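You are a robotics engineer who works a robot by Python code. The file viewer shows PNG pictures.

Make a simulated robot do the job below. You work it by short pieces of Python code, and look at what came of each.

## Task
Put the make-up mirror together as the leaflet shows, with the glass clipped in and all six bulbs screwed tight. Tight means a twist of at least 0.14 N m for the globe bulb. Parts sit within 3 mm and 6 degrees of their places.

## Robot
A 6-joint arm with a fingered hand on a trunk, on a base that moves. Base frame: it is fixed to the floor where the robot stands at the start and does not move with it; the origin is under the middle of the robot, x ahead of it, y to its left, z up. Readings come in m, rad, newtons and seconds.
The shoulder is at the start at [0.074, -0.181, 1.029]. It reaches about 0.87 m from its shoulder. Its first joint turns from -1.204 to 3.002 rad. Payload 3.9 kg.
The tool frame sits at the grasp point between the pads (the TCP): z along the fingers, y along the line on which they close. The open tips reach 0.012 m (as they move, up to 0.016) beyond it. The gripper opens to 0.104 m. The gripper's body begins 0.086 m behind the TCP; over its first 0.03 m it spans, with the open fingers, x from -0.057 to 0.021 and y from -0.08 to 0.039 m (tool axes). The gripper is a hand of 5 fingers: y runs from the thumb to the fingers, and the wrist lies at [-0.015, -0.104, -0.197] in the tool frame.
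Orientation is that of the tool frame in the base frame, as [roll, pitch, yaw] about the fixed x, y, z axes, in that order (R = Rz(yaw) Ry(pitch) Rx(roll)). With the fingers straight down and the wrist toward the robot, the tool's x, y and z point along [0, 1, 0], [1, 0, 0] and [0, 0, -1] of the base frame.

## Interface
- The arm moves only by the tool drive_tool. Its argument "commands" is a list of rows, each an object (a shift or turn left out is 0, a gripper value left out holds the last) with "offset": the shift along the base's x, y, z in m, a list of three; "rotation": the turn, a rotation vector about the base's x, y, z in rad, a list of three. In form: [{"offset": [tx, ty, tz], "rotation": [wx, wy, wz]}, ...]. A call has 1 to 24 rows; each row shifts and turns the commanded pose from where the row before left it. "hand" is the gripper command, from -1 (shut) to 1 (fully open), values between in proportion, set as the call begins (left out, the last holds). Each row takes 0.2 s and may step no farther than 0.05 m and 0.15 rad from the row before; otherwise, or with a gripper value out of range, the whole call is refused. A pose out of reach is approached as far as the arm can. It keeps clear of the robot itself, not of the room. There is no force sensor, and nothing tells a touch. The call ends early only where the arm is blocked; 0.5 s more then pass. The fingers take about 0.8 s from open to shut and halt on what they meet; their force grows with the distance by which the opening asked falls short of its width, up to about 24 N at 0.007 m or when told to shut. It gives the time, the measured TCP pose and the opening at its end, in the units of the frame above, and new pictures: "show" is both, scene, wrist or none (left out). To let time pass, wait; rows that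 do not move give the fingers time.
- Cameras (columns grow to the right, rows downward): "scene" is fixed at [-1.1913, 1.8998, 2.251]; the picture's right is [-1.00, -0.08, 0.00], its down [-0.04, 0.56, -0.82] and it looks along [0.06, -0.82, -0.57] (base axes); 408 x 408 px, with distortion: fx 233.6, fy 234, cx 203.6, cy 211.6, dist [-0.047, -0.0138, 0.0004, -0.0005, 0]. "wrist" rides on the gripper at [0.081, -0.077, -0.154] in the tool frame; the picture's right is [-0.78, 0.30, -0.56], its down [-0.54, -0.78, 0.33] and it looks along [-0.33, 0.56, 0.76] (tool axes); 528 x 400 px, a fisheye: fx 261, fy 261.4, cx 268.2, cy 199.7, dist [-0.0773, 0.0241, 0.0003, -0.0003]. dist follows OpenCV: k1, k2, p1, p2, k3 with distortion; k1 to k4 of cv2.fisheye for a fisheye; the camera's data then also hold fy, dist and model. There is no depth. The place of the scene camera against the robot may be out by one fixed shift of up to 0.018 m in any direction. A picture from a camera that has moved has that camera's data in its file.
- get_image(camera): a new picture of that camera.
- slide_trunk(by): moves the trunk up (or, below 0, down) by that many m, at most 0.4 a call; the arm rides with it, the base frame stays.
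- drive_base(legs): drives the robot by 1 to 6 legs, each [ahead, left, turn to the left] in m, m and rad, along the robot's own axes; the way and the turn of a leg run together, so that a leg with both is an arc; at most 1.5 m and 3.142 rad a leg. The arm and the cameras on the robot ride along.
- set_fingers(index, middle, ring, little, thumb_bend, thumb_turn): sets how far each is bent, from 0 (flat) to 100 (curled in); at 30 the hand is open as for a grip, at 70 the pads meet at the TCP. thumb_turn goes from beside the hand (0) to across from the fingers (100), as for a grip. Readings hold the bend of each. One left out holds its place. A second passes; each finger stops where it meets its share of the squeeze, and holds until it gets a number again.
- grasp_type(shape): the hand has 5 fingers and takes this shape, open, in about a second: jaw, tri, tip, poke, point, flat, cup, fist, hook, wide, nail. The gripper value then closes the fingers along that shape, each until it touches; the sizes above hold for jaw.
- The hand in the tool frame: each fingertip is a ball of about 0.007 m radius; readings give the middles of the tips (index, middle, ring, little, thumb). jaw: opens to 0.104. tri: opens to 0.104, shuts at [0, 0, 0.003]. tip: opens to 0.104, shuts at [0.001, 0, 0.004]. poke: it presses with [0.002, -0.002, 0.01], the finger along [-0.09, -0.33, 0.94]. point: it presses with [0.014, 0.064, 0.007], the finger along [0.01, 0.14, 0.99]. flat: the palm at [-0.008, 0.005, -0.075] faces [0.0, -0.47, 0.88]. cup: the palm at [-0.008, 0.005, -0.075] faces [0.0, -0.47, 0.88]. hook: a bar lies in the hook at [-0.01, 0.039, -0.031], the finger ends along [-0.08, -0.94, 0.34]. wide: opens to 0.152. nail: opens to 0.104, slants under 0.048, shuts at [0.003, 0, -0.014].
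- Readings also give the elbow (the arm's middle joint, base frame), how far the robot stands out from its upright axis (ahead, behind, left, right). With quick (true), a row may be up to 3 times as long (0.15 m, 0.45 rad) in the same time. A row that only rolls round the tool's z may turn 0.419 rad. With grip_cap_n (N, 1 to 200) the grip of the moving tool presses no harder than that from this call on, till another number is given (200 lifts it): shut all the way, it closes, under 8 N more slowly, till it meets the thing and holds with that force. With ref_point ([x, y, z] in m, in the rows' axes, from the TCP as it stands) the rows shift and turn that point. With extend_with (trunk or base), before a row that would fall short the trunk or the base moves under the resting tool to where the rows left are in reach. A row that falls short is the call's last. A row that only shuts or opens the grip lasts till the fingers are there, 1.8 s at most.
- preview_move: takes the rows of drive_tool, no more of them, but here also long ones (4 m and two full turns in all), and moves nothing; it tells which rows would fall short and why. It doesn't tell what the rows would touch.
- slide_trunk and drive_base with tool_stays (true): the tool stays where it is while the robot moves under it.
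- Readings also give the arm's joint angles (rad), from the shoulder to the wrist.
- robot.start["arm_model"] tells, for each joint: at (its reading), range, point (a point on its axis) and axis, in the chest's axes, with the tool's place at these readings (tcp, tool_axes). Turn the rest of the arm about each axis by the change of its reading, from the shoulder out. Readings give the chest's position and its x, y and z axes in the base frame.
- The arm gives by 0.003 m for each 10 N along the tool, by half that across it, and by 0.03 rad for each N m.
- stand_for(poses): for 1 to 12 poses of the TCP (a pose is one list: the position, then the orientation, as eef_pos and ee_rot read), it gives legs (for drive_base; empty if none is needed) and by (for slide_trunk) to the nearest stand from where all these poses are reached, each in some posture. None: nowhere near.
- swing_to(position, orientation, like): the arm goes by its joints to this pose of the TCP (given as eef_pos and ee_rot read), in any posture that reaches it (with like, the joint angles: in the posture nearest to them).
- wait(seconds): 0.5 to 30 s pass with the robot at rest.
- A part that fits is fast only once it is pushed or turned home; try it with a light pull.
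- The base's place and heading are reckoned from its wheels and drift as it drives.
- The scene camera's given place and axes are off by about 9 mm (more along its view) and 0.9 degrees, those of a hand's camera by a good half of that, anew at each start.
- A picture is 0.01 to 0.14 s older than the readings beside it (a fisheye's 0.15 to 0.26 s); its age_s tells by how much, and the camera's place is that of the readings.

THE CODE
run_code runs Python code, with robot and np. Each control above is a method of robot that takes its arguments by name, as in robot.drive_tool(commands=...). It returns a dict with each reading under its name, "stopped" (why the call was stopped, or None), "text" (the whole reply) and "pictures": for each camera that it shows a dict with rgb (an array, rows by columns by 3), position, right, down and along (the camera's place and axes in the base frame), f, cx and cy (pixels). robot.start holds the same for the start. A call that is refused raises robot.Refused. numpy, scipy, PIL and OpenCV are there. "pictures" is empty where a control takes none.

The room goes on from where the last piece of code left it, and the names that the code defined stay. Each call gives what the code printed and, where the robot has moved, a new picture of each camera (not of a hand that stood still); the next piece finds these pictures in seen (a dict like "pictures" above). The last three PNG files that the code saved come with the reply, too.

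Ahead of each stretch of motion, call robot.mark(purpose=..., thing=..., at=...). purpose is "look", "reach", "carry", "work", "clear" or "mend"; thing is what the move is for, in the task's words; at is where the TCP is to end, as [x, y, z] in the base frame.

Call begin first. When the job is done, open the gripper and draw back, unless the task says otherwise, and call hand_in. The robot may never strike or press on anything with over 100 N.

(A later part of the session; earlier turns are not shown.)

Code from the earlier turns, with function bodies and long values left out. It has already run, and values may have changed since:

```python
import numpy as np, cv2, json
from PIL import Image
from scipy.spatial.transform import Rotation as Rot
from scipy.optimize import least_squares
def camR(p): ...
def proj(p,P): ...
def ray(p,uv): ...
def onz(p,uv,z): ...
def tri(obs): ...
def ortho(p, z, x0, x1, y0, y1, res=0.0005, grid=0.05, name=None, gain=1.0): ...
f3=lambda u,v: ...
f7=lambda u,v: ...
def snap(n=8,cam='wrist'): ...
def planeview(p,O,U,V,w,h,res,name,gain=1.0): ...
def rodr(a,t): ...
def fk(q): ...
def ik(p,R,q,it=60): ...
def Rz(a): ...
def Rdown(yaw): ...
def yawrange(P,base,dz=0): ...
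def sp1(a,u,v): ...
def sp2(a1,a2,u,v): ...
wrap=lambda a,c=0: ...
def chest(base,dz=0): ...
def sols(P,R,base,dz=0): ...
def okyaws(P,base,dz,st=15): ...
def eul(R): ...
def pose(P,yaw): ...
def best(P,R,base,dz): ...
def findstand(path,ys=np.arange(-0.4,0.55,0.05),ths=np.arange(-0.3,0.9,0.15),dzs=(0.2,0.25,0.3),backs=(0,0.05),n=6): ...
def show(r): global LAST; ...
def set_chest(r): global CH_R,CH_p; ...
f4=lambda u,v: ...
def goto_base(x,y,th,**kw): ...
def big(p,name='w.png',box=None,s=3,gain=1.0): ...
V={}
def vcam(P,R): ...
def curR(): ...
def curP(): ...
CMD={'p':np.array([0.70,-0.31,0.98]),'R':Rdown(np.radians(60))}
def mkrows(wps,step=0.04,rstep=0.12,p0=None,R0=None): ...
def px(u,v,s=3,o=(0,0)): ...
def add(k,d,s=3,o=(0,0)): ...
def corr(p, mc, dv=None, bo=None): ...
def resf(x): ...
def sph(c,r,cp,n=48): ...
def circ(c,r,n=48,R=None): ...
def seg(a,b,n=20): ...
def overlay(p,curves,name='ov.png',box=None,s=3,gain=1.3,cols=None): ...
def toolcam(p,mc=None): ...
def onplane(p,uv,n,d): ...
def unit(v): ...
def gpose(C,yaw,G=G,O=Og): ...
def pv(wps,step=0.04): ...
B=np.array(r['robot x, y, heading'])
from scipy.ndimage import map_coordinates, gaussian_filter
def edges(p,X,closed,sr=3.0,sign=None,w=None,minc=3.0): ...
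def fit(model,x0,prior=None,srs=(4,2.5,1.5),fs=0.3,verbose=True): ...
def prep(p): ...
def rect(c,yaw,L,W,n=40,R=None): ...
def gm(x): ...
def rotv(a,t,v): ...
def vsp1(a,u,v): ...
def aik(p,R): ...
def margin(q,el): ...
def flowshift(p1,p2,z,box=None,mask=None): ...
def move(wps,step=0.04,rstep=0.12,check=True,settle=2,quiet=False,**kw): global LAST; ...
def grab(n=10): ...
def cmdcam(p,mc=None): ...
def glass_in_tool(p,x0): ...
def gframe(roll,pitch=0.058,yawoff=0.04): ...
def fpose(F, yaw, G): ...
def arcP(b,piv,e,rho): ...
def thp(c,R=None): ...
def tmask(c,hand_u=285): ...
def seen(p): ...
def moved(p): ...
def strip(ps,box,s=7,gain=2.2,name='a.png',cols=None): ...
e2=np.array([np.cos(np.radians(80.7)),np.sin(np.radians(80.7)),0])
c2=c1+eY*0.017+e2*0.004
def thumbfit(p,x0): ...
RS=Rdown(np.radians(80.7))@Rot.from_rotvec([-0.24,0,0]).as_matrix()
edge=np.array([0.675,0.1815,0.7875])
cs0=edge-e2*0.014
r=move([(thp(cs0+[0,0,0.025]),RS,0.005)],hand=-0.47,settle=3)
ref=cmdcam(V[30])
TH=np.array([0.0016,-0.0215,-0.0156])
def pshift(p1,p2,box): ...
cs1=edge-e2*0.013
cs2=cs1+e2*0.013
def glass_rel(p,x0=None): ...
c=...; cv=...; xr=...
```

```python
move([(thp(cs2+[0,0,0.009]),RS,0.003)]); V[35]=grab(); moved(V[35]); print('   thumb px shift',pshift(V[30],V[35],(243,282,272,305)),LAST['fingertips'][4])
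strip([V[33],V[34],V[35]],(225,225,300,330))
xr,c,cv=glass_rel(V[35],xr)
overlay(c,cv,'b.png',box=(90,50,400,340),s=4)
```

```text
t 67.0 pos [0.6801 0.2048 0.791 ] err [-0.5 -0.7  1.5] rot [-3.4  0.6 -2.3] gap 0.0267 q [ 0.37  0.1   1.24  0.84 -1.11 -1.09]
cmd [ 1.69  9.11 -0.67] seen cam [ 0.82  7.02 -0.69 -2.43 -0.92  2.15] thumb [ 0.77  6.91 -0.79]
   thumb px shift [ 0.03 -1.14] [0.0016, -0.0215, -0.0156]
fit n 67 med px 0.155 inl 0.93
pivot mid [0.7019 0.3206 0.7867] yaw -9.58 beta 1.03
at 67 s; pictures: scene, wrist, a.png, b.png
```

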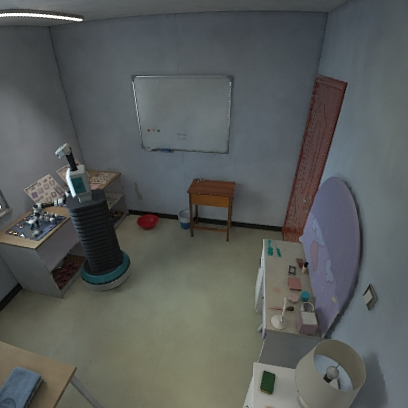

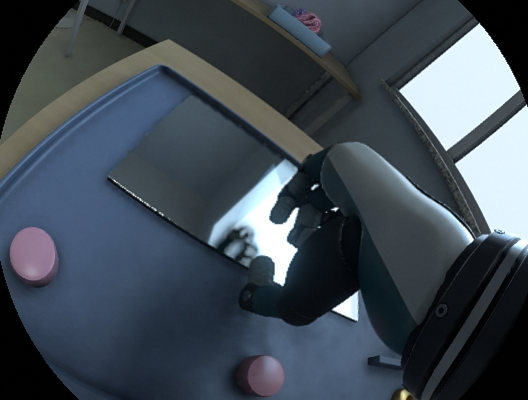

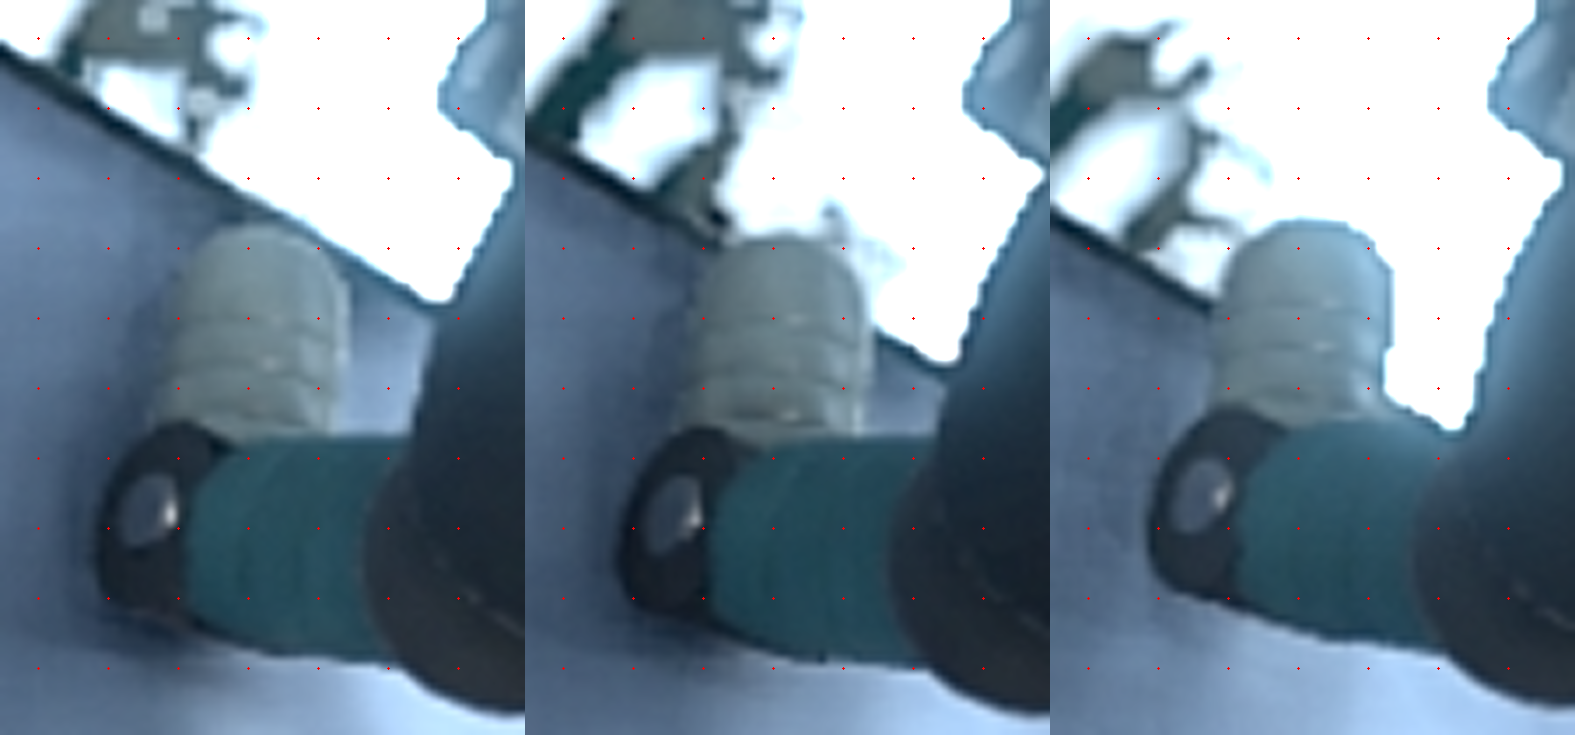

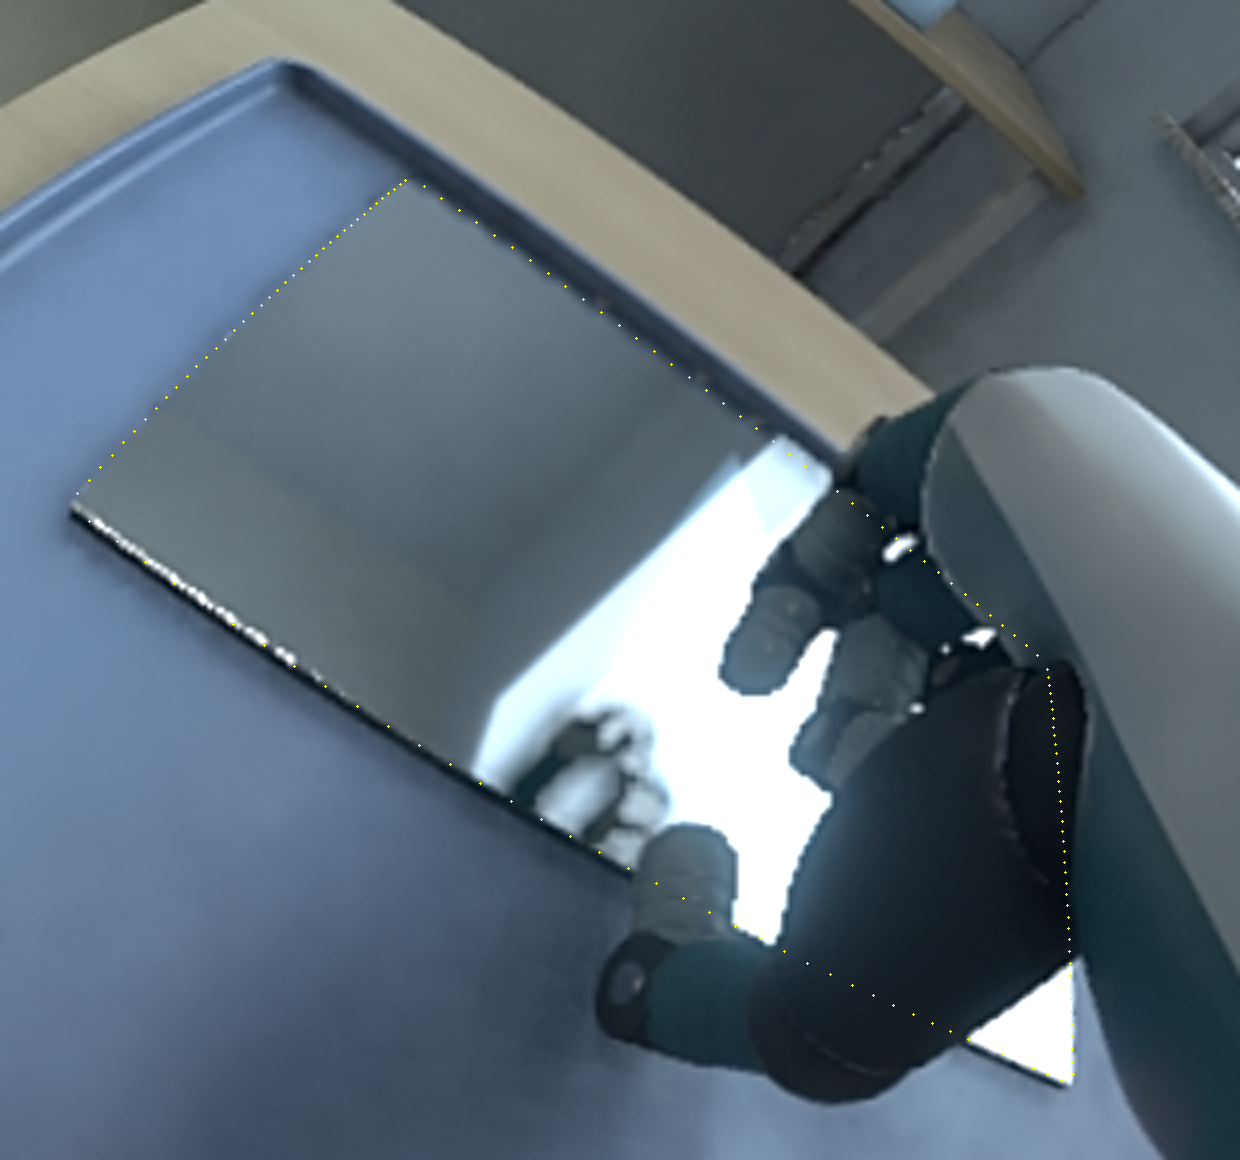

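```python
def Rt(yaw,tilt): # tilt>0: finger side down
    return Rdown(np.radians(yaw))@Rot.from_rotvec([np.radians(tilt),0,0]).as_matrix()
print(Rt(0,20)@[0,1,0])
def flip_path(piv,yaw,Lg,lift=0.05):
    e=np.array([np.cos(np.radians(yaw)),np.sin(np.radians(yaw)),0]); out=[]
    for b,tl,iy in[(0,10,0.037),(30,28,0.03),(60,30,0.01)]:
        b=np.radians(b); c=piv+e*(Lg+0.003)*np.cos(b)+[0,0,0.006+Lg*np.sin(b)]; R=Rt(yaw,tl); out.append((c-R@np.array([0.003,iy,0.004]),R))
    out.append((out[-1][0]+[0,0,lift],R)); return out
PL=flip_path(np.array([0.7,0.318,0.786]),-99.3,0.138); PLf=flip_path(np.array([0.627,-0.31,0.803]),-100,0.138)
PS=flip_path(np.array([0.535,0.275,0.786]),-9.3,0.228); PSf=flip_path(np.array([0.502,-0.36,0.803]),-10,0.228)
for n,p in[('L',PL),('Lframe',PLf),('S',PS),('Sframe',PSf)]:
    print(n); r=findstand(p,dzs=(0,),ys=np.arange(-0.4,0.8,0.05),ths=np.arange(-0.6,1.0,0.15),backs=(-0.015,0.03,0.08),n=4)
    print('  here',[round(best(P_,R_,B,0)[0],2) for P_,R_ in p])
```

```text
[ 0.9397  0.     -0.342 ]
L
(np.float64(0.34), array([0.231, 0.8  , 0.15 ]), 0)
(np.float64(0.27), array([0.225, 0.75 , 0.15 ]), 0)
(np.float64(0.26), array([0.112, 0.6  , 0.45 ]), 0)
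(np.float64(0.26), array([0.168, 0.65 , 0.3  ]), 0)
  here [-1, np.float64(0.04), np.float64(0.03), np.float64(0.01)]
Lframe
(np.float64(0.29), array([0.153, 0.15 , 0.15 ]), 0)
(np.float64(0.29), array([0.159, 0.2  , 0.15 ]), 0)
(np.float64(0.23), array([ 0.034, -0.05 ,  0.45 ]), 0)
(np.float64(0.21), array([0.096, 0.05 , 0.3  ]), 0)
  here [np.float64(0.2), -1, -1, -1]
S
(np.float64(0.27), array([0.213, 0.65 , 0.15 ]), 0)
(np.float64(0.22), array([0.124, 0.7  , 0.3  ]), 0)
(np.float64(0.2), array([0.118, 0.65 , 0.3  ]), 0)
(np.float64(0.2), array([0.18, 0.75, 0.15]), 0)
  here [np.float64(0.06), np.float64(0.12), np.float64(-0.02), -1]
Sframe
(np.float64(0.25), array([ 0.034, -0.05 ,  0.45 ]), 0)
(np.float64(0.19), array([0.096, 0.05 , 0.3  ]), 0)
(np.float64(0.17), array([ 0.09, -0.  ,  0.3 ]), 0)
(np.float64(0.16), array([0.147, 0.1  , 0.15 ]), 0)
  here [np.float64(0.25), -1, -1, -1]
at 67 s; pictures: none, as the robot has not moved
```

```python
robot.mark(purpose='mend',thing='glass',at=[0.68,0.205,0.79])
RS=Rt(80.6,-10); TH=np.array([0.0,-0.037,0.005])
cs0=edge-e2*0.013; cs0[2]=0.799
move([(CMD['p']+[0,0,0.015],None,0.015),(thp(cs0+[0,0,0.018]),RS,0.015)],settle=0)
r=show(robot.grasp_type(shape='tip'))
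r=move([(thp(cs0+[0,0,0.005]),RS,0.003)],hand=0.15,settle=4); print(np.array(r['fingertips']),r['shape'])
V[36]=grab(); print(curP()+np.array(LAST['fingertips'])@curR().T)
tc=prep(toolcam(V[36])); overlay(tc,[sph(t,0.007,tc['position']) for t in V[36]['tips']],box=(200,150,340,340),s=7,gain=2)
```

```text
t 68.0 pos [0.6787 0.2046 0.828 ] err [-0.   0.8 -0.3] rot [ 1.7 -2.3 -2.5] gap 0.0267 q [ 0.36  0.08  1.39  0.73 -1.24 -0.96]
t 68.9 stopped None pos [0.6789 0.2041 0.8282] rot [2.965 0.002 2.975] gap 0.0922 q [ 0.36  0.08  0.    1.39  0.73 -1.24 -0.96] bend [31.0, 93.0, 95.0, 96.0, 34.0, 98.0]
t 70.8 pos [0.6771 0.2027 0.8171] err [-1.6 -1.1  1.8] rot [ 1.7 -2.3 -2.5] gap 0.0607 q [ 0.36  0.08  1.35  0.74 -1.21 -0.98]
[[ 0.0003  0.0374  0.0044]
 [-0.0091 -0.0046 -0.0472]
 [-0.0245 -0.0068 -0.0547]
 [-0.0363 -0.0077 -0.061 ]
 [-0.0004 -0.0378  0.0028]] tip
[[0.683  0.2398 0.8193]
 [0.6839 0.1886 0.8628]
 [0.6985 0.1826 0.8698]
 [0.7097 0.1787 0.8759]
 [0.6714 0.1664 0.8077]]
at 71 s; pictures: scene, wrist, ov.png
```

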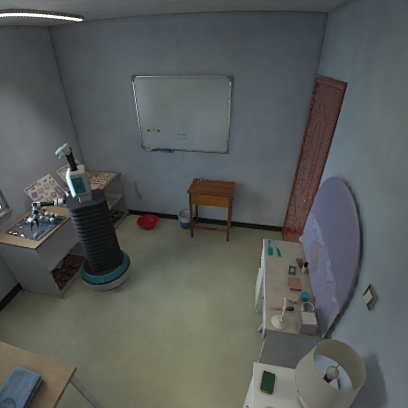

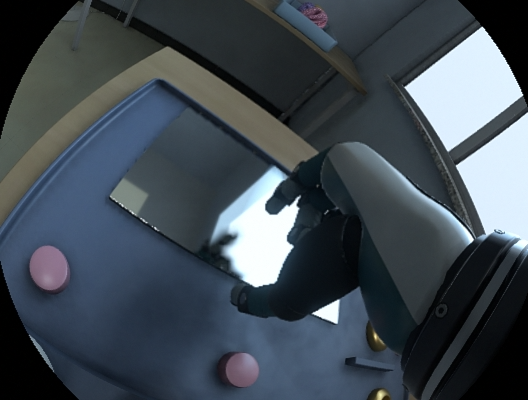

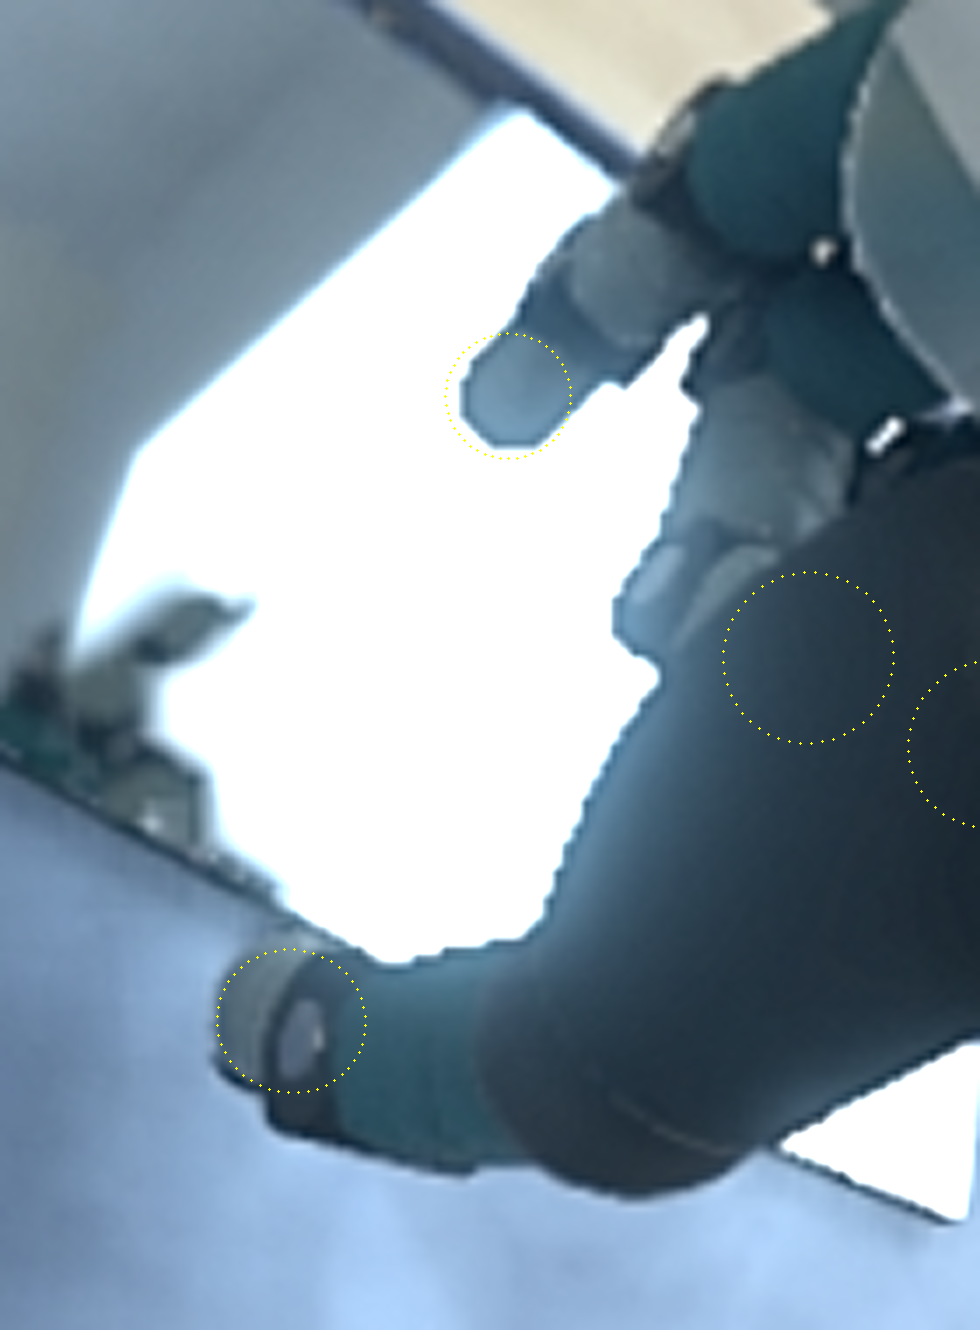

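```python
RS=Rt(80.6,-7.5); TH=np.array([-0.0003,-0.0505,0.0025])
cs0=edge-e2*0.012; cs0[2]=0.800
r=move([(thp(cs0),RS,0.004)],hand=0.65,settle=4); print(np.array(r['fingertips'])[[0,4]])
V[37]=grab(); ref=cmdcam(V[37]); msk=tmask(ref); msk[280:345,215:]=False
TH=(TH+np.array(r['fingertips'][4]))/2
ca=edge-e2*0.009; ca[2]=0.7912; cb=edge-e2*0.0048; cb[2]=0.7912
move([(thp(ca),RS,0.004),(thp(cb),RS,0.003)]); V[38]=grab(); moved(V[38]); print('   thumb px shift',pshift(V[37],V[38],(228,298,250,322)),LAST['fingertips'][4])
strip([V[37],V[38]],(205,265,290,345))
```

```text
t 72.7 pos [0.6801 0.2197 0.8088] err [-0.8  0.9 -0.3] rot [ 4.5  4.3 -0.5] gap 0.088 q [ 0.42  0.04  1.26  0.66 -1.2  -0.98]
[[-0.0001  0.0503  0.0039]
 [ 0.     -0.0515  0.003 ]]
t 74.2 pos [0.6807 0.2261 0.8015] err [-1.6 -0.2  0.9] rot [ 1.3  3.8 -1.5] gap 0.0862 q [ 0.44  0.02  1.21  0.65 -1.18 -1.  ]
cmd [ 1.39  7.54 -8.49] seen cam [ 0.73  8.47 -7.35 -2.4   2.27  0.5 ] thumb [ 0.38  8.15 -7.61]
   thumb px shift [-0.09  0.11] [0.0, -0.0515, 0.003]
at 74 s; pictures: scene, wrist, a.png
```

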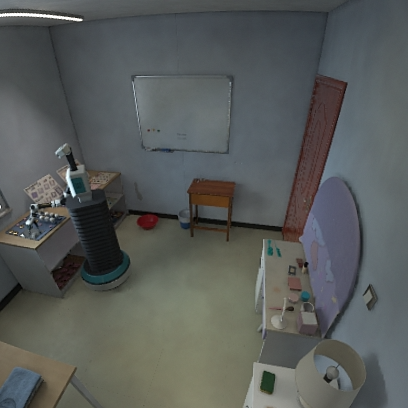

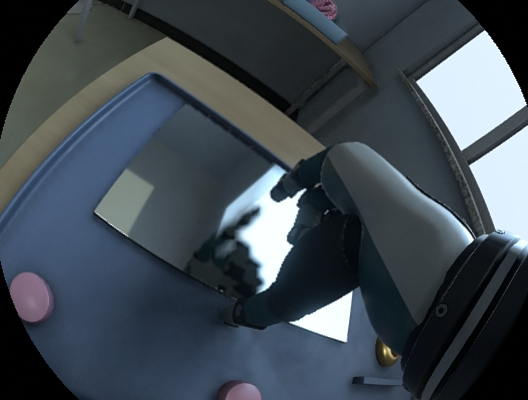

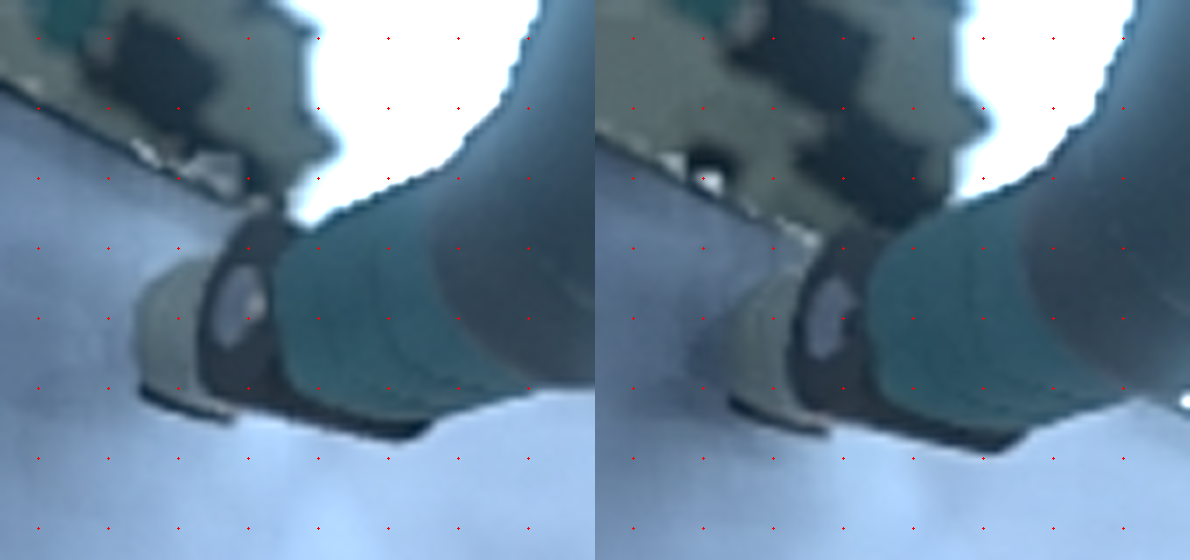

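```python
def gapnow(p,cpx,epx,x_=0.0,h=0.0046):
    tc=prep(toolcam(p)); dn=RS.T@np.array([0,0,-1.]); c=onplane(tc,[cpx],[1,0,0],x_)[0]
    X=onplane(tc,epx,dn,c@dn+h); print('centre',c,'edge ahead mm',((X-c)@RS.T@e2*1000).round(1))
o=(205,265)
gapnow(V[38],px(208,345,7,o),[px(25,140,7,o),px(215,247,7,o)])
tc=prep(toolcam(V[38])); overlay(tc,[sph(V[38]['tips'][4],0.0076,tc['position'])],box=(205,265,290,345),s=10,gain=2.4)
```

```text
centre [ 0.     -0.0516  0.0019] edge ahead mm [12.3 11.1]
at 74 s; pictures: ov.png
```

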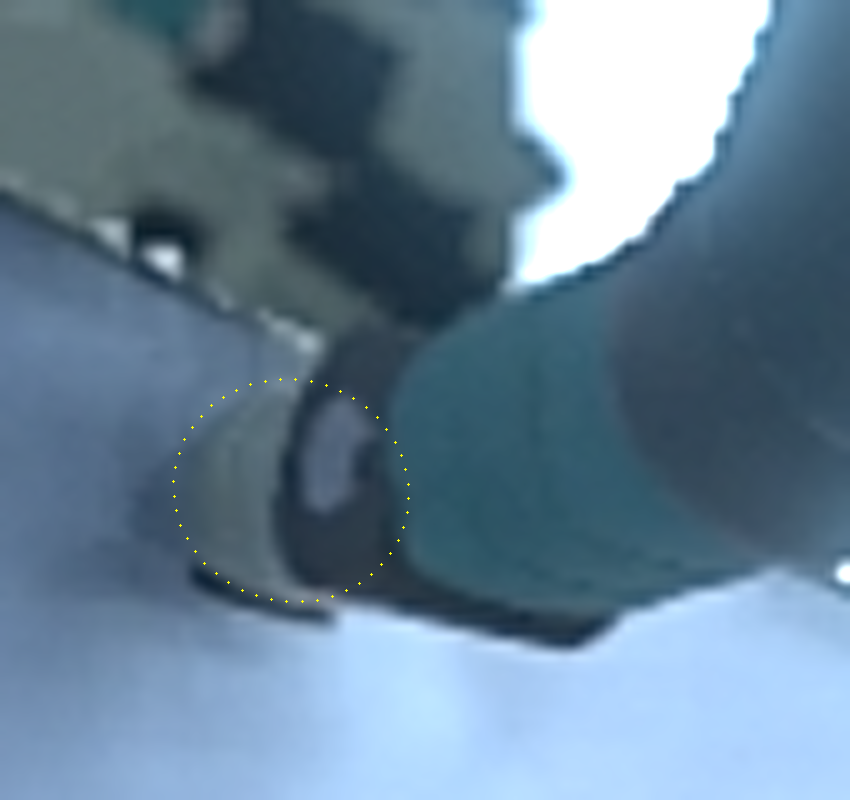

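```python
ims=[ortho(cmdcam(V[k]),0.7885,0.49,0.70,0.08,0.47,res=0.0003,grid=0.02,gain=1.7) for k in (22,38)]
Image.fromarray(np.vstack(ims)).save('a.png')
for k in (29,37,38): xr,c,cv=glass_rel(V[k])
```

```text
fit n 69 med px 0.126 inl 0.87
pivot mid [0.7023 0.3185 0.7857] yaw -9.65 beta 1.07
fit n 76 med px 0.106 inl 0.91
pivot mid [0.703  0.322  0.7872] yaw -9.65 beta 1.56
fit n 67 med px 0.114 inl 0.91
pivot mid [0.7035 0.3218 0.7865] yaw -9.41 beta 1.24
at 74 s; pictures: a.png
```

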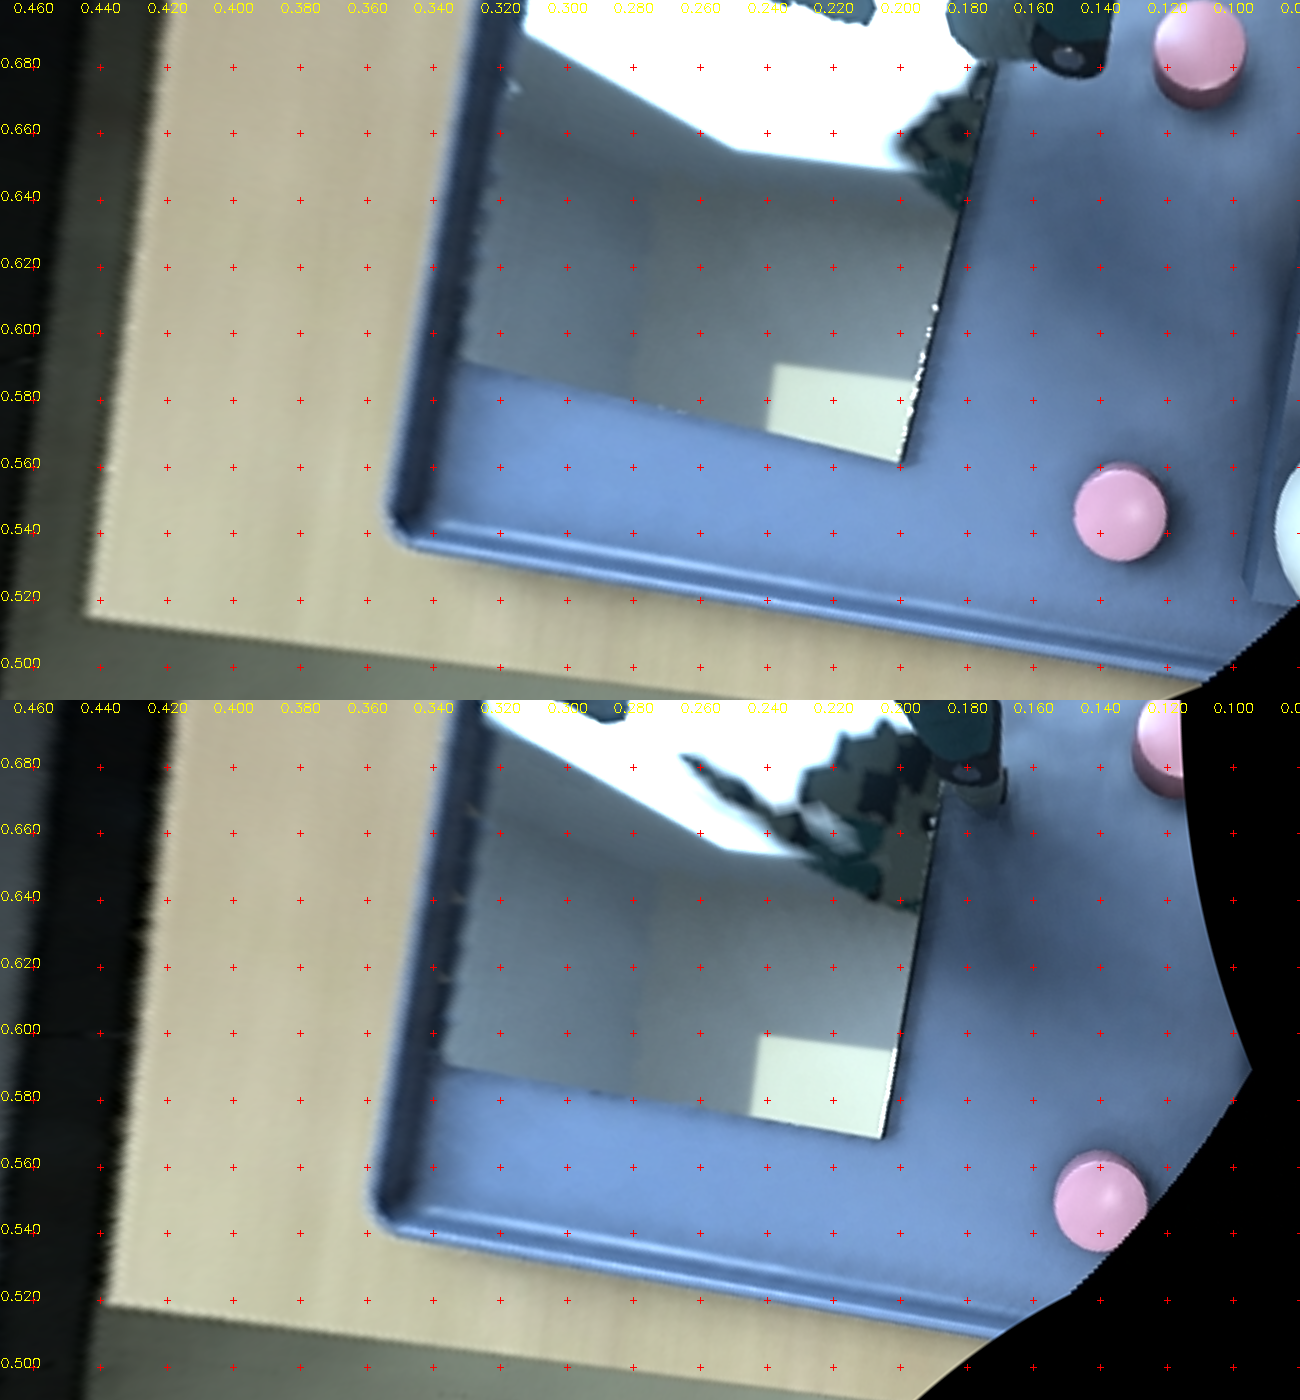

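```python
robot.mark(purpose='work',thing='glass',at=[0.70,0.33,0.915])
cc=cb+e2*0.0065; cc[2]=0.7918
move([(thp(cc),RS,0.003)]); V[39]=grab(); moved(V[39])
cd=cc+e2*0.001-[0,0,0.011]
move([(thp(cd),RS,0.003)]); V[40]=grab(); moved(V[40]); print(LAST['fingertips'][4])
strip([V[38],V[39],V[40]],(205,265,280,345))
```

```text
t 75.7 pos [0.6827 0.2313 0.8014] err [-0.6 -1.4  0.2] rot [-1.8 -2.7 -3.5] gap 0.0862 q [ 0.45  0.01  1.19  0.64 -1.17 -1.  ]
cmd [ 2.44 13.95 -7.89] seen cam [ 1.29 15.6  -7.47 -7.43 -3.75 -0.48] thumb [ 1.86 14.45 -7.41]
t 77.3 pos [0.6834 0.2333 0.7994] err [-0.1 -0.4  9.2] rot [-20.   -2.7  -7.6] gap 0.089 q [ 0.47  0.    1.16  0.61 -1.16 -1.  ]
cmd [  2.6   14.94 -18.89] seen cam [  1.92  20.01  -7.6  -23.87  -6.35  -4.2 ] thumb [ 3.   16.12 -7.85]
[0.0008, -0.0511, 0.0028]
at 77 s; pictures: scene, wrist, a.png
```

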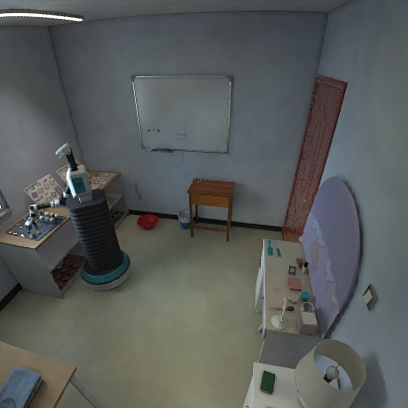

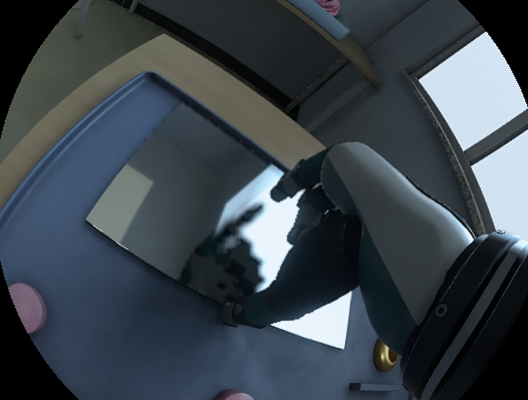

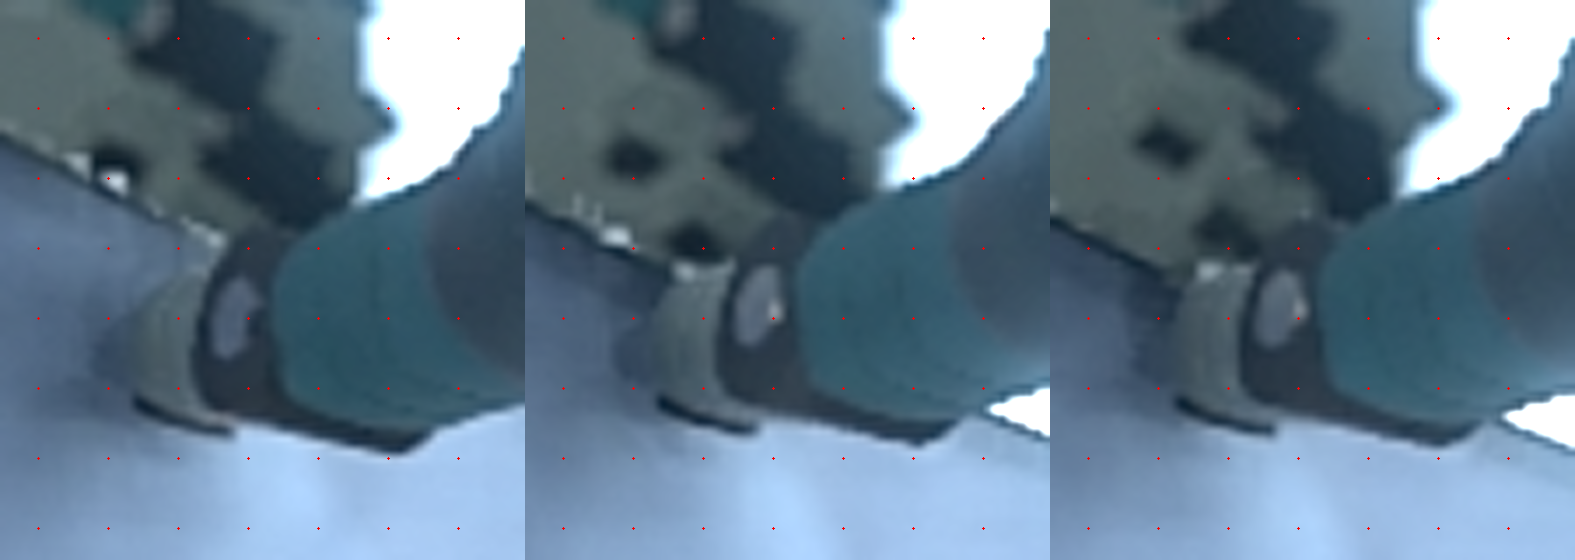

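```python
def arc_c(b,bias): 
    b=np.radians(b); return cc+e2*(0.138*(1-np.cos(b))+bias*np.cos(b))+np.array([0,0,0.138*np.sin(b)-bias*np.sin(b)])
move([(thp(cd+e2*0.003),RS),(thp(arc_c(0,0.0045)),RS),(thp(arc_c(6,0.006)),RS),(thp(arc_c(13,0.007)),RS),(thp(arc_c(20,0.008)),RS)],settle=1)
V[41]=grab(); big(V[41],gain=1.4)
```

```text
t 78.8 pos [0.685  0.2465 0.8459] err [-0.9 -1.9  0.3] rot [ 1.2 -3.2 -0.5] gap 0.0891 q [ 0.47 -0.02  1.3   0.58 -1.26 -0.92]
at 79 s; pictures: scene, wrist, w.png
```

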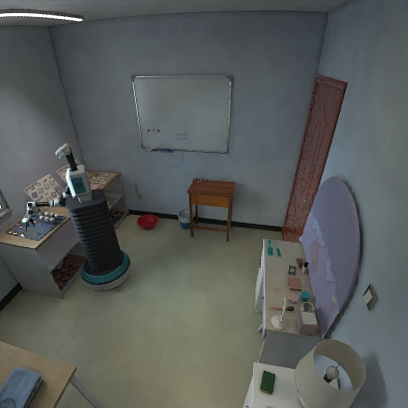

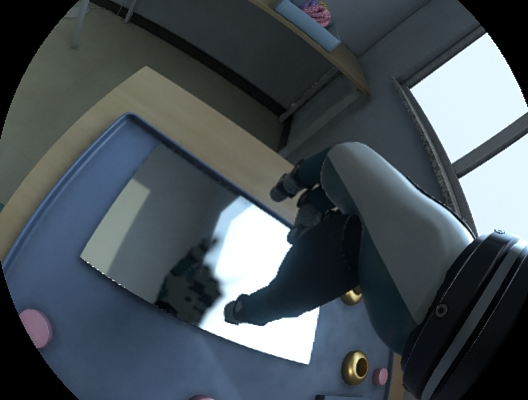

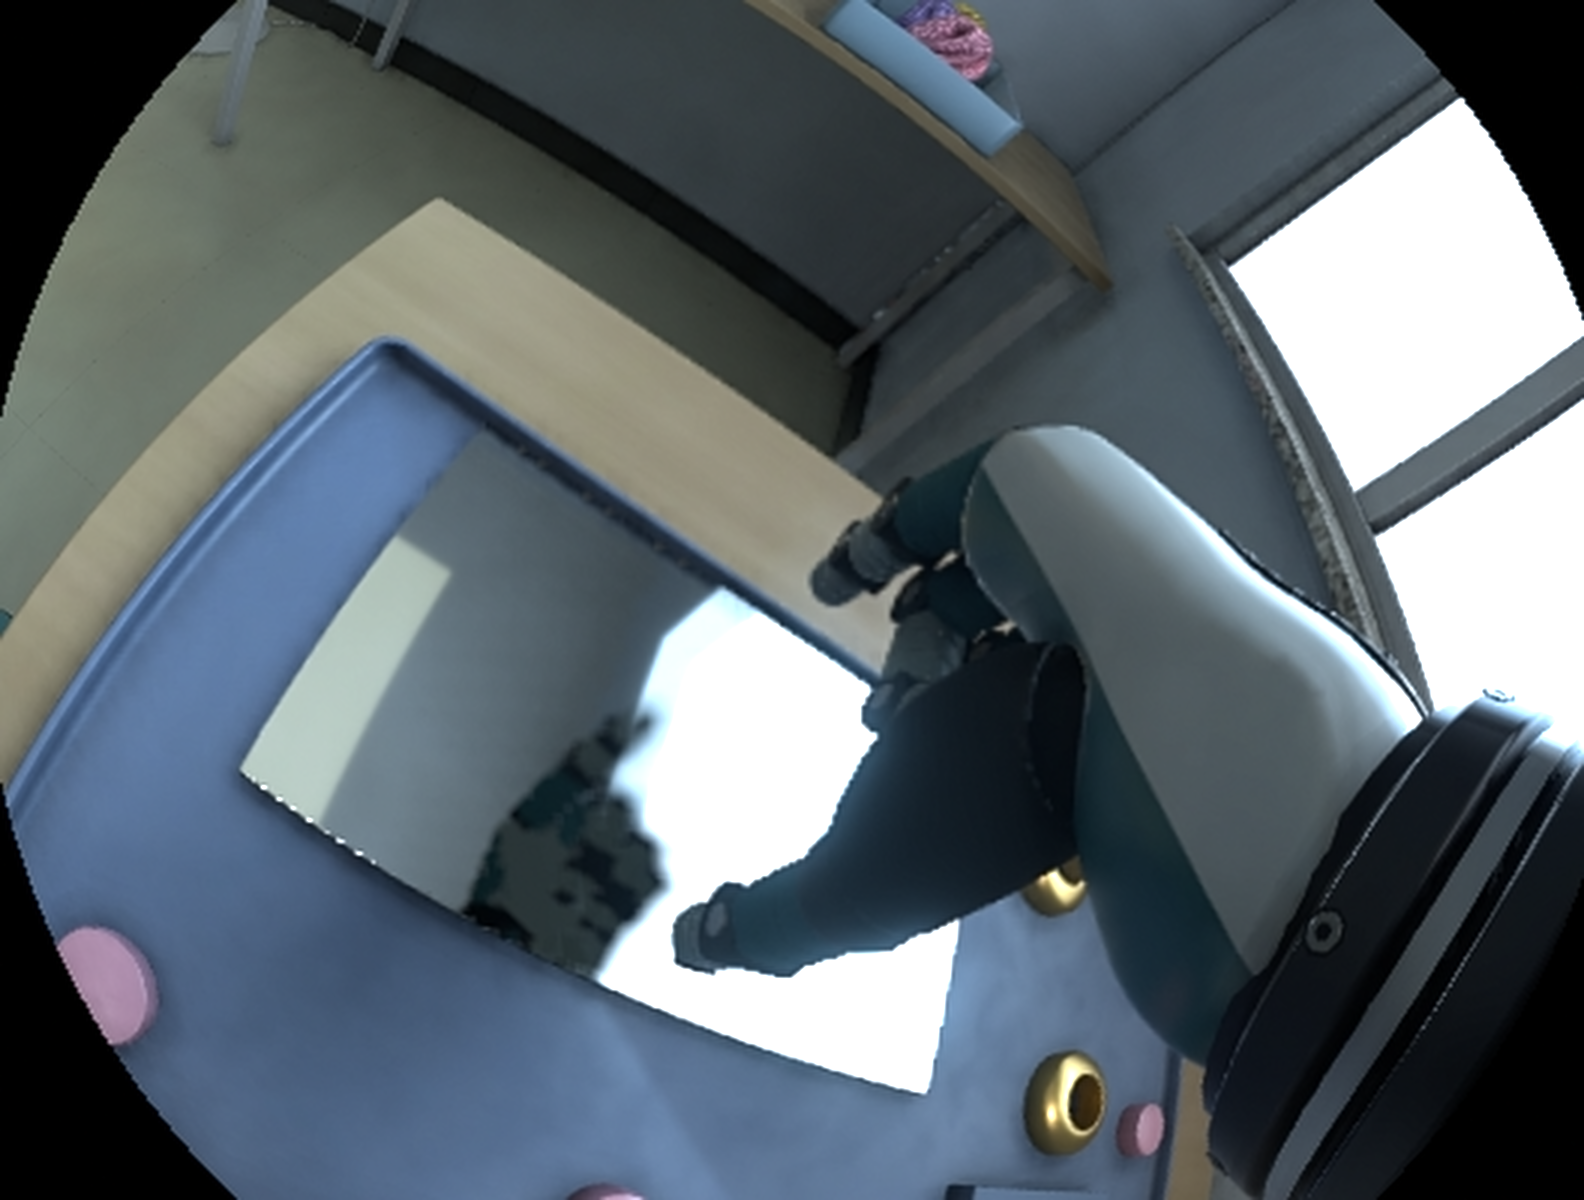

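```python
xr,c,cv=glass_rel(V[41],[0.703,0.326,0.788,0,0])
cm=xr[:3]-e2*0.105; cm[2]=0.7945
robot.mark(purpose='mend',thing='glass',at=list(map(float,thp(cm-e2*0.022))))
move([(thp(cm+[0,0,0.004]),RS,0.015)]); V[42]=grab(); ref=cmdcam(V[42]); msk=tmask(ref); msk[280:345,215:]=False
move([(thp(cm-[0,0,0.0085]),RS,0.004)]); V[43]=grab(); moved(V[43])
move([(thp(cm-[0,0,0.0085]-e2*0.012),RS,0.003)]); V[44]=grab(); moved(V[44])
ims=[ortho(cmdcam(V[k]),0.7885,0.49,0.70,0.08,0.47,res=0.0003,grid=0.02,gain=1.7) for k in (43,44)]
Image.fromarray(np.vstack(ims)).save('a.png')
```

```text
fit n 96 med px 0.088 inl 0.96
pivot mid [0.7039 0.3233 0.7917] yaw -9.89 beta -0.45
t 80.1 pos [0.6941 0.27   0.8064] err [-0.9  0.8 -1.5] rot [ 1.2 -3.2 -0.5] gap 0.0891 q [ 0.56 -0.04  1.04  0.6  -1.11 -1.01]
t 81.7 pos [0.6954 0.2701 0.8038] err [0.4 0.9 8.4] rot [-15.1  -3.5  -5.6] gap 0.0878 q [ 0.58 -0.05  0.99  0.58 -1.1  -1.01]
cmd [  0.    0.  -12.5] seen cam [  0.56   2.91  -1.17 -16.31  -3.38  -6.26] thumb [ 1.27 -0.02 -1.41]
t 83.4 pos [0.6944 0.2592 0.8043] err [1.4 1.8 8.9] rot [-9.7 -7.5 -4.6] gap 0.089 q [ 0.54 -0.03  1.06  0.6  -1.12 -1.01]
cmd [ -1.94 -11.84 -12.5 ] seen cam [  4.78   1.24 -10.73  -9.71   5.94   6.12] thumb [  3.7    0.27 -11.5 ]
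at 83 s; pictures: scene, wrist, a.png
```

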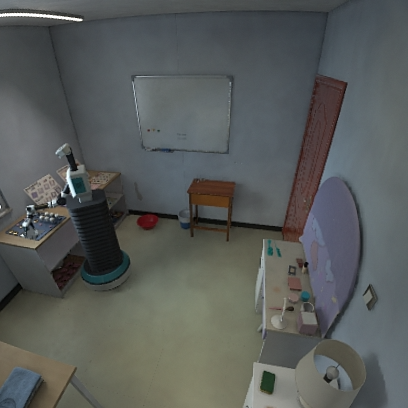

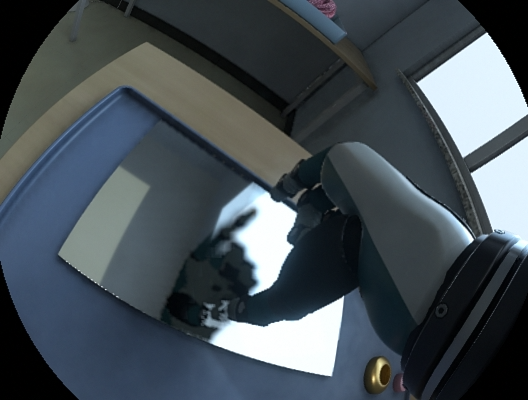

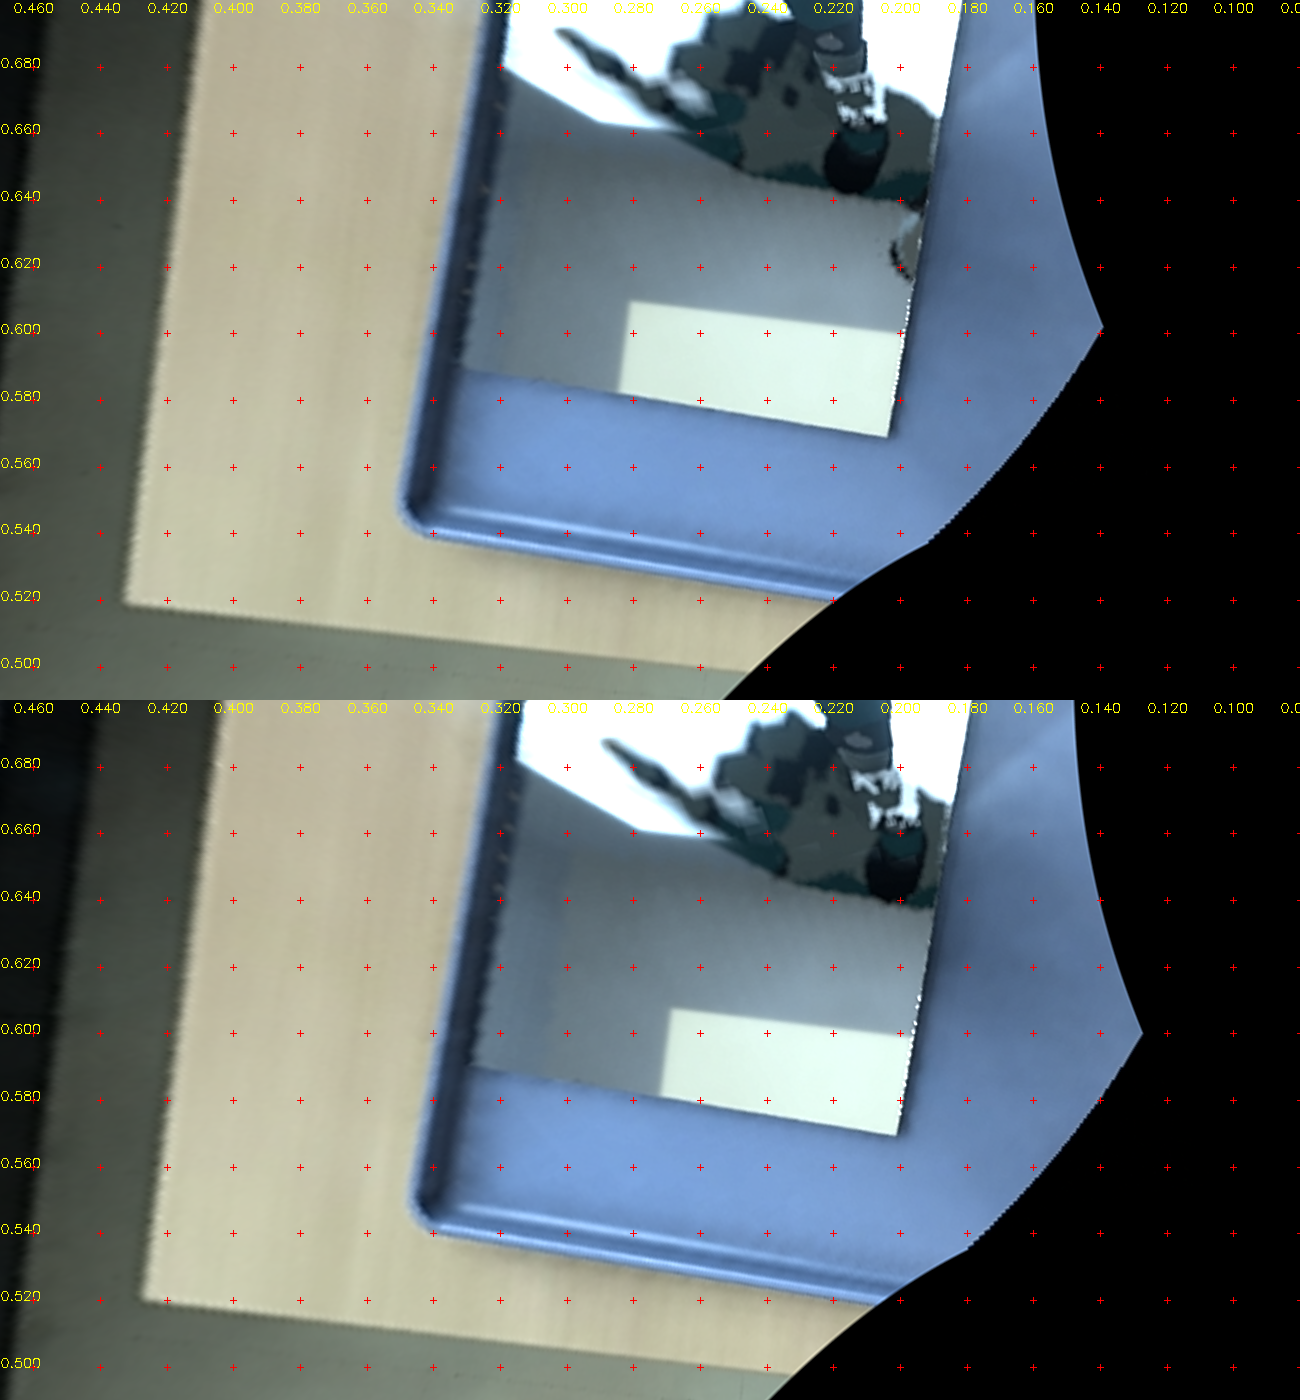

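```python
move([(thp(cm+[0,0,0.004]-e2*0.012),RS,0.006)],settle=0)
r=show(robot.set_fingers(thumb_bend=13,thumb_turn=100)); print(np.array(r['fingertips'])[[0,4]])
TH=np.array([0.001,-0.0715,-0.004])
move([(thp(cm+[0,0,0.003]),RS,0.008)],settle=3); print(np.array(LAST['fingertips'])[[0,4]]); V[45]=grab(); ref=cmdcam(V[45]); msk=tmask(ref); msk[280:375,205:]=False
move([(thp(cm-[0,0,0.009]),RS,0.004)]); V[46]=grab(); moved(V[46]); print(np.array(LAST['fingertips'])[[0,4]])
move([(thp(cm-[0,0,0.009]-e2*0.012),RS,0.003)]); V[47]=grab(); print(np.array(LAST['fingertips'])[[0,4]])
ims=[ortho(cmdcam(V[k]),0.7885,0.49,0.70,0.08,0.47,res=0.0003,grid=0.02,gain=1.7) for k in (46,47)]
Image.fromarray(np.vstack(ims)).save('a.png')
```

```text
t 84.6 pos [0.6912 0.2548 0.8087] err [-1.8 -2.6  0.8] rot [ 1.  -4.2 -1.5] gap 0.088 q [ 0.52 -0.02  1.1   0.61 -1.14 -1.  ]
t 85.7 stopped None pos [0.6914 0.2547 0.8088] rot [3.009 0.004 2.976] gap 0.107 q [ 0.52 -0.02  0.    1.11  0.61 -1.14 -1.  ] bend [36.0, 93.0, 95.0, 96.0, 21.0, 96.0]
[[-0.0001  0.0503  0.0039]
 [ 0.0009 -0.0721 -0.0025]]
t 87.4 pos [0.6989 0.2886 0.8035] err [-0.7 -1.3  0.6] rot [ 1.  -4.2 -1.5] gap 0.1077 q [ 0.62 -0.07  0.92  0.59 -1.06 -1.03]
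[[-0.0001  0.0503  0.0039]
 [ 0.0012 -0.0738 -0.0043]]
t 88.8 pos [0.6993 0.2919 0.7972] err [-0.3  2.   6.3] rot [-14.9  -2.6  -2.6] gap 0.1093 q [ 0.65 -0.07  0.85  0.58 -1.02 -1.04]
cmd [  0.   0. -12.] seen cam [  1.55   4.6   -4.43 -16.99   0.85   0.04] thumb [ 1.43  2.15 -4.67]
[[-0.0001  0.0503  0.0039]
 [ 0.0014 -0.0737 -0.0051]]
t 90.1 pos [0.6988 0.2806 0.7985] err [1.2 2.5 7.6] rot [-14.1  -3.7  -6.6] gap 0.1041 q [ 0.62 -0.06  0.91  0.59 -1.05 -1.03]
[[-0.0001  0.0503  0.0039]
 [ 0.0011 -0.0692 -0.0027]]
at 91 s; pictures: scene, wrist, a.png
```

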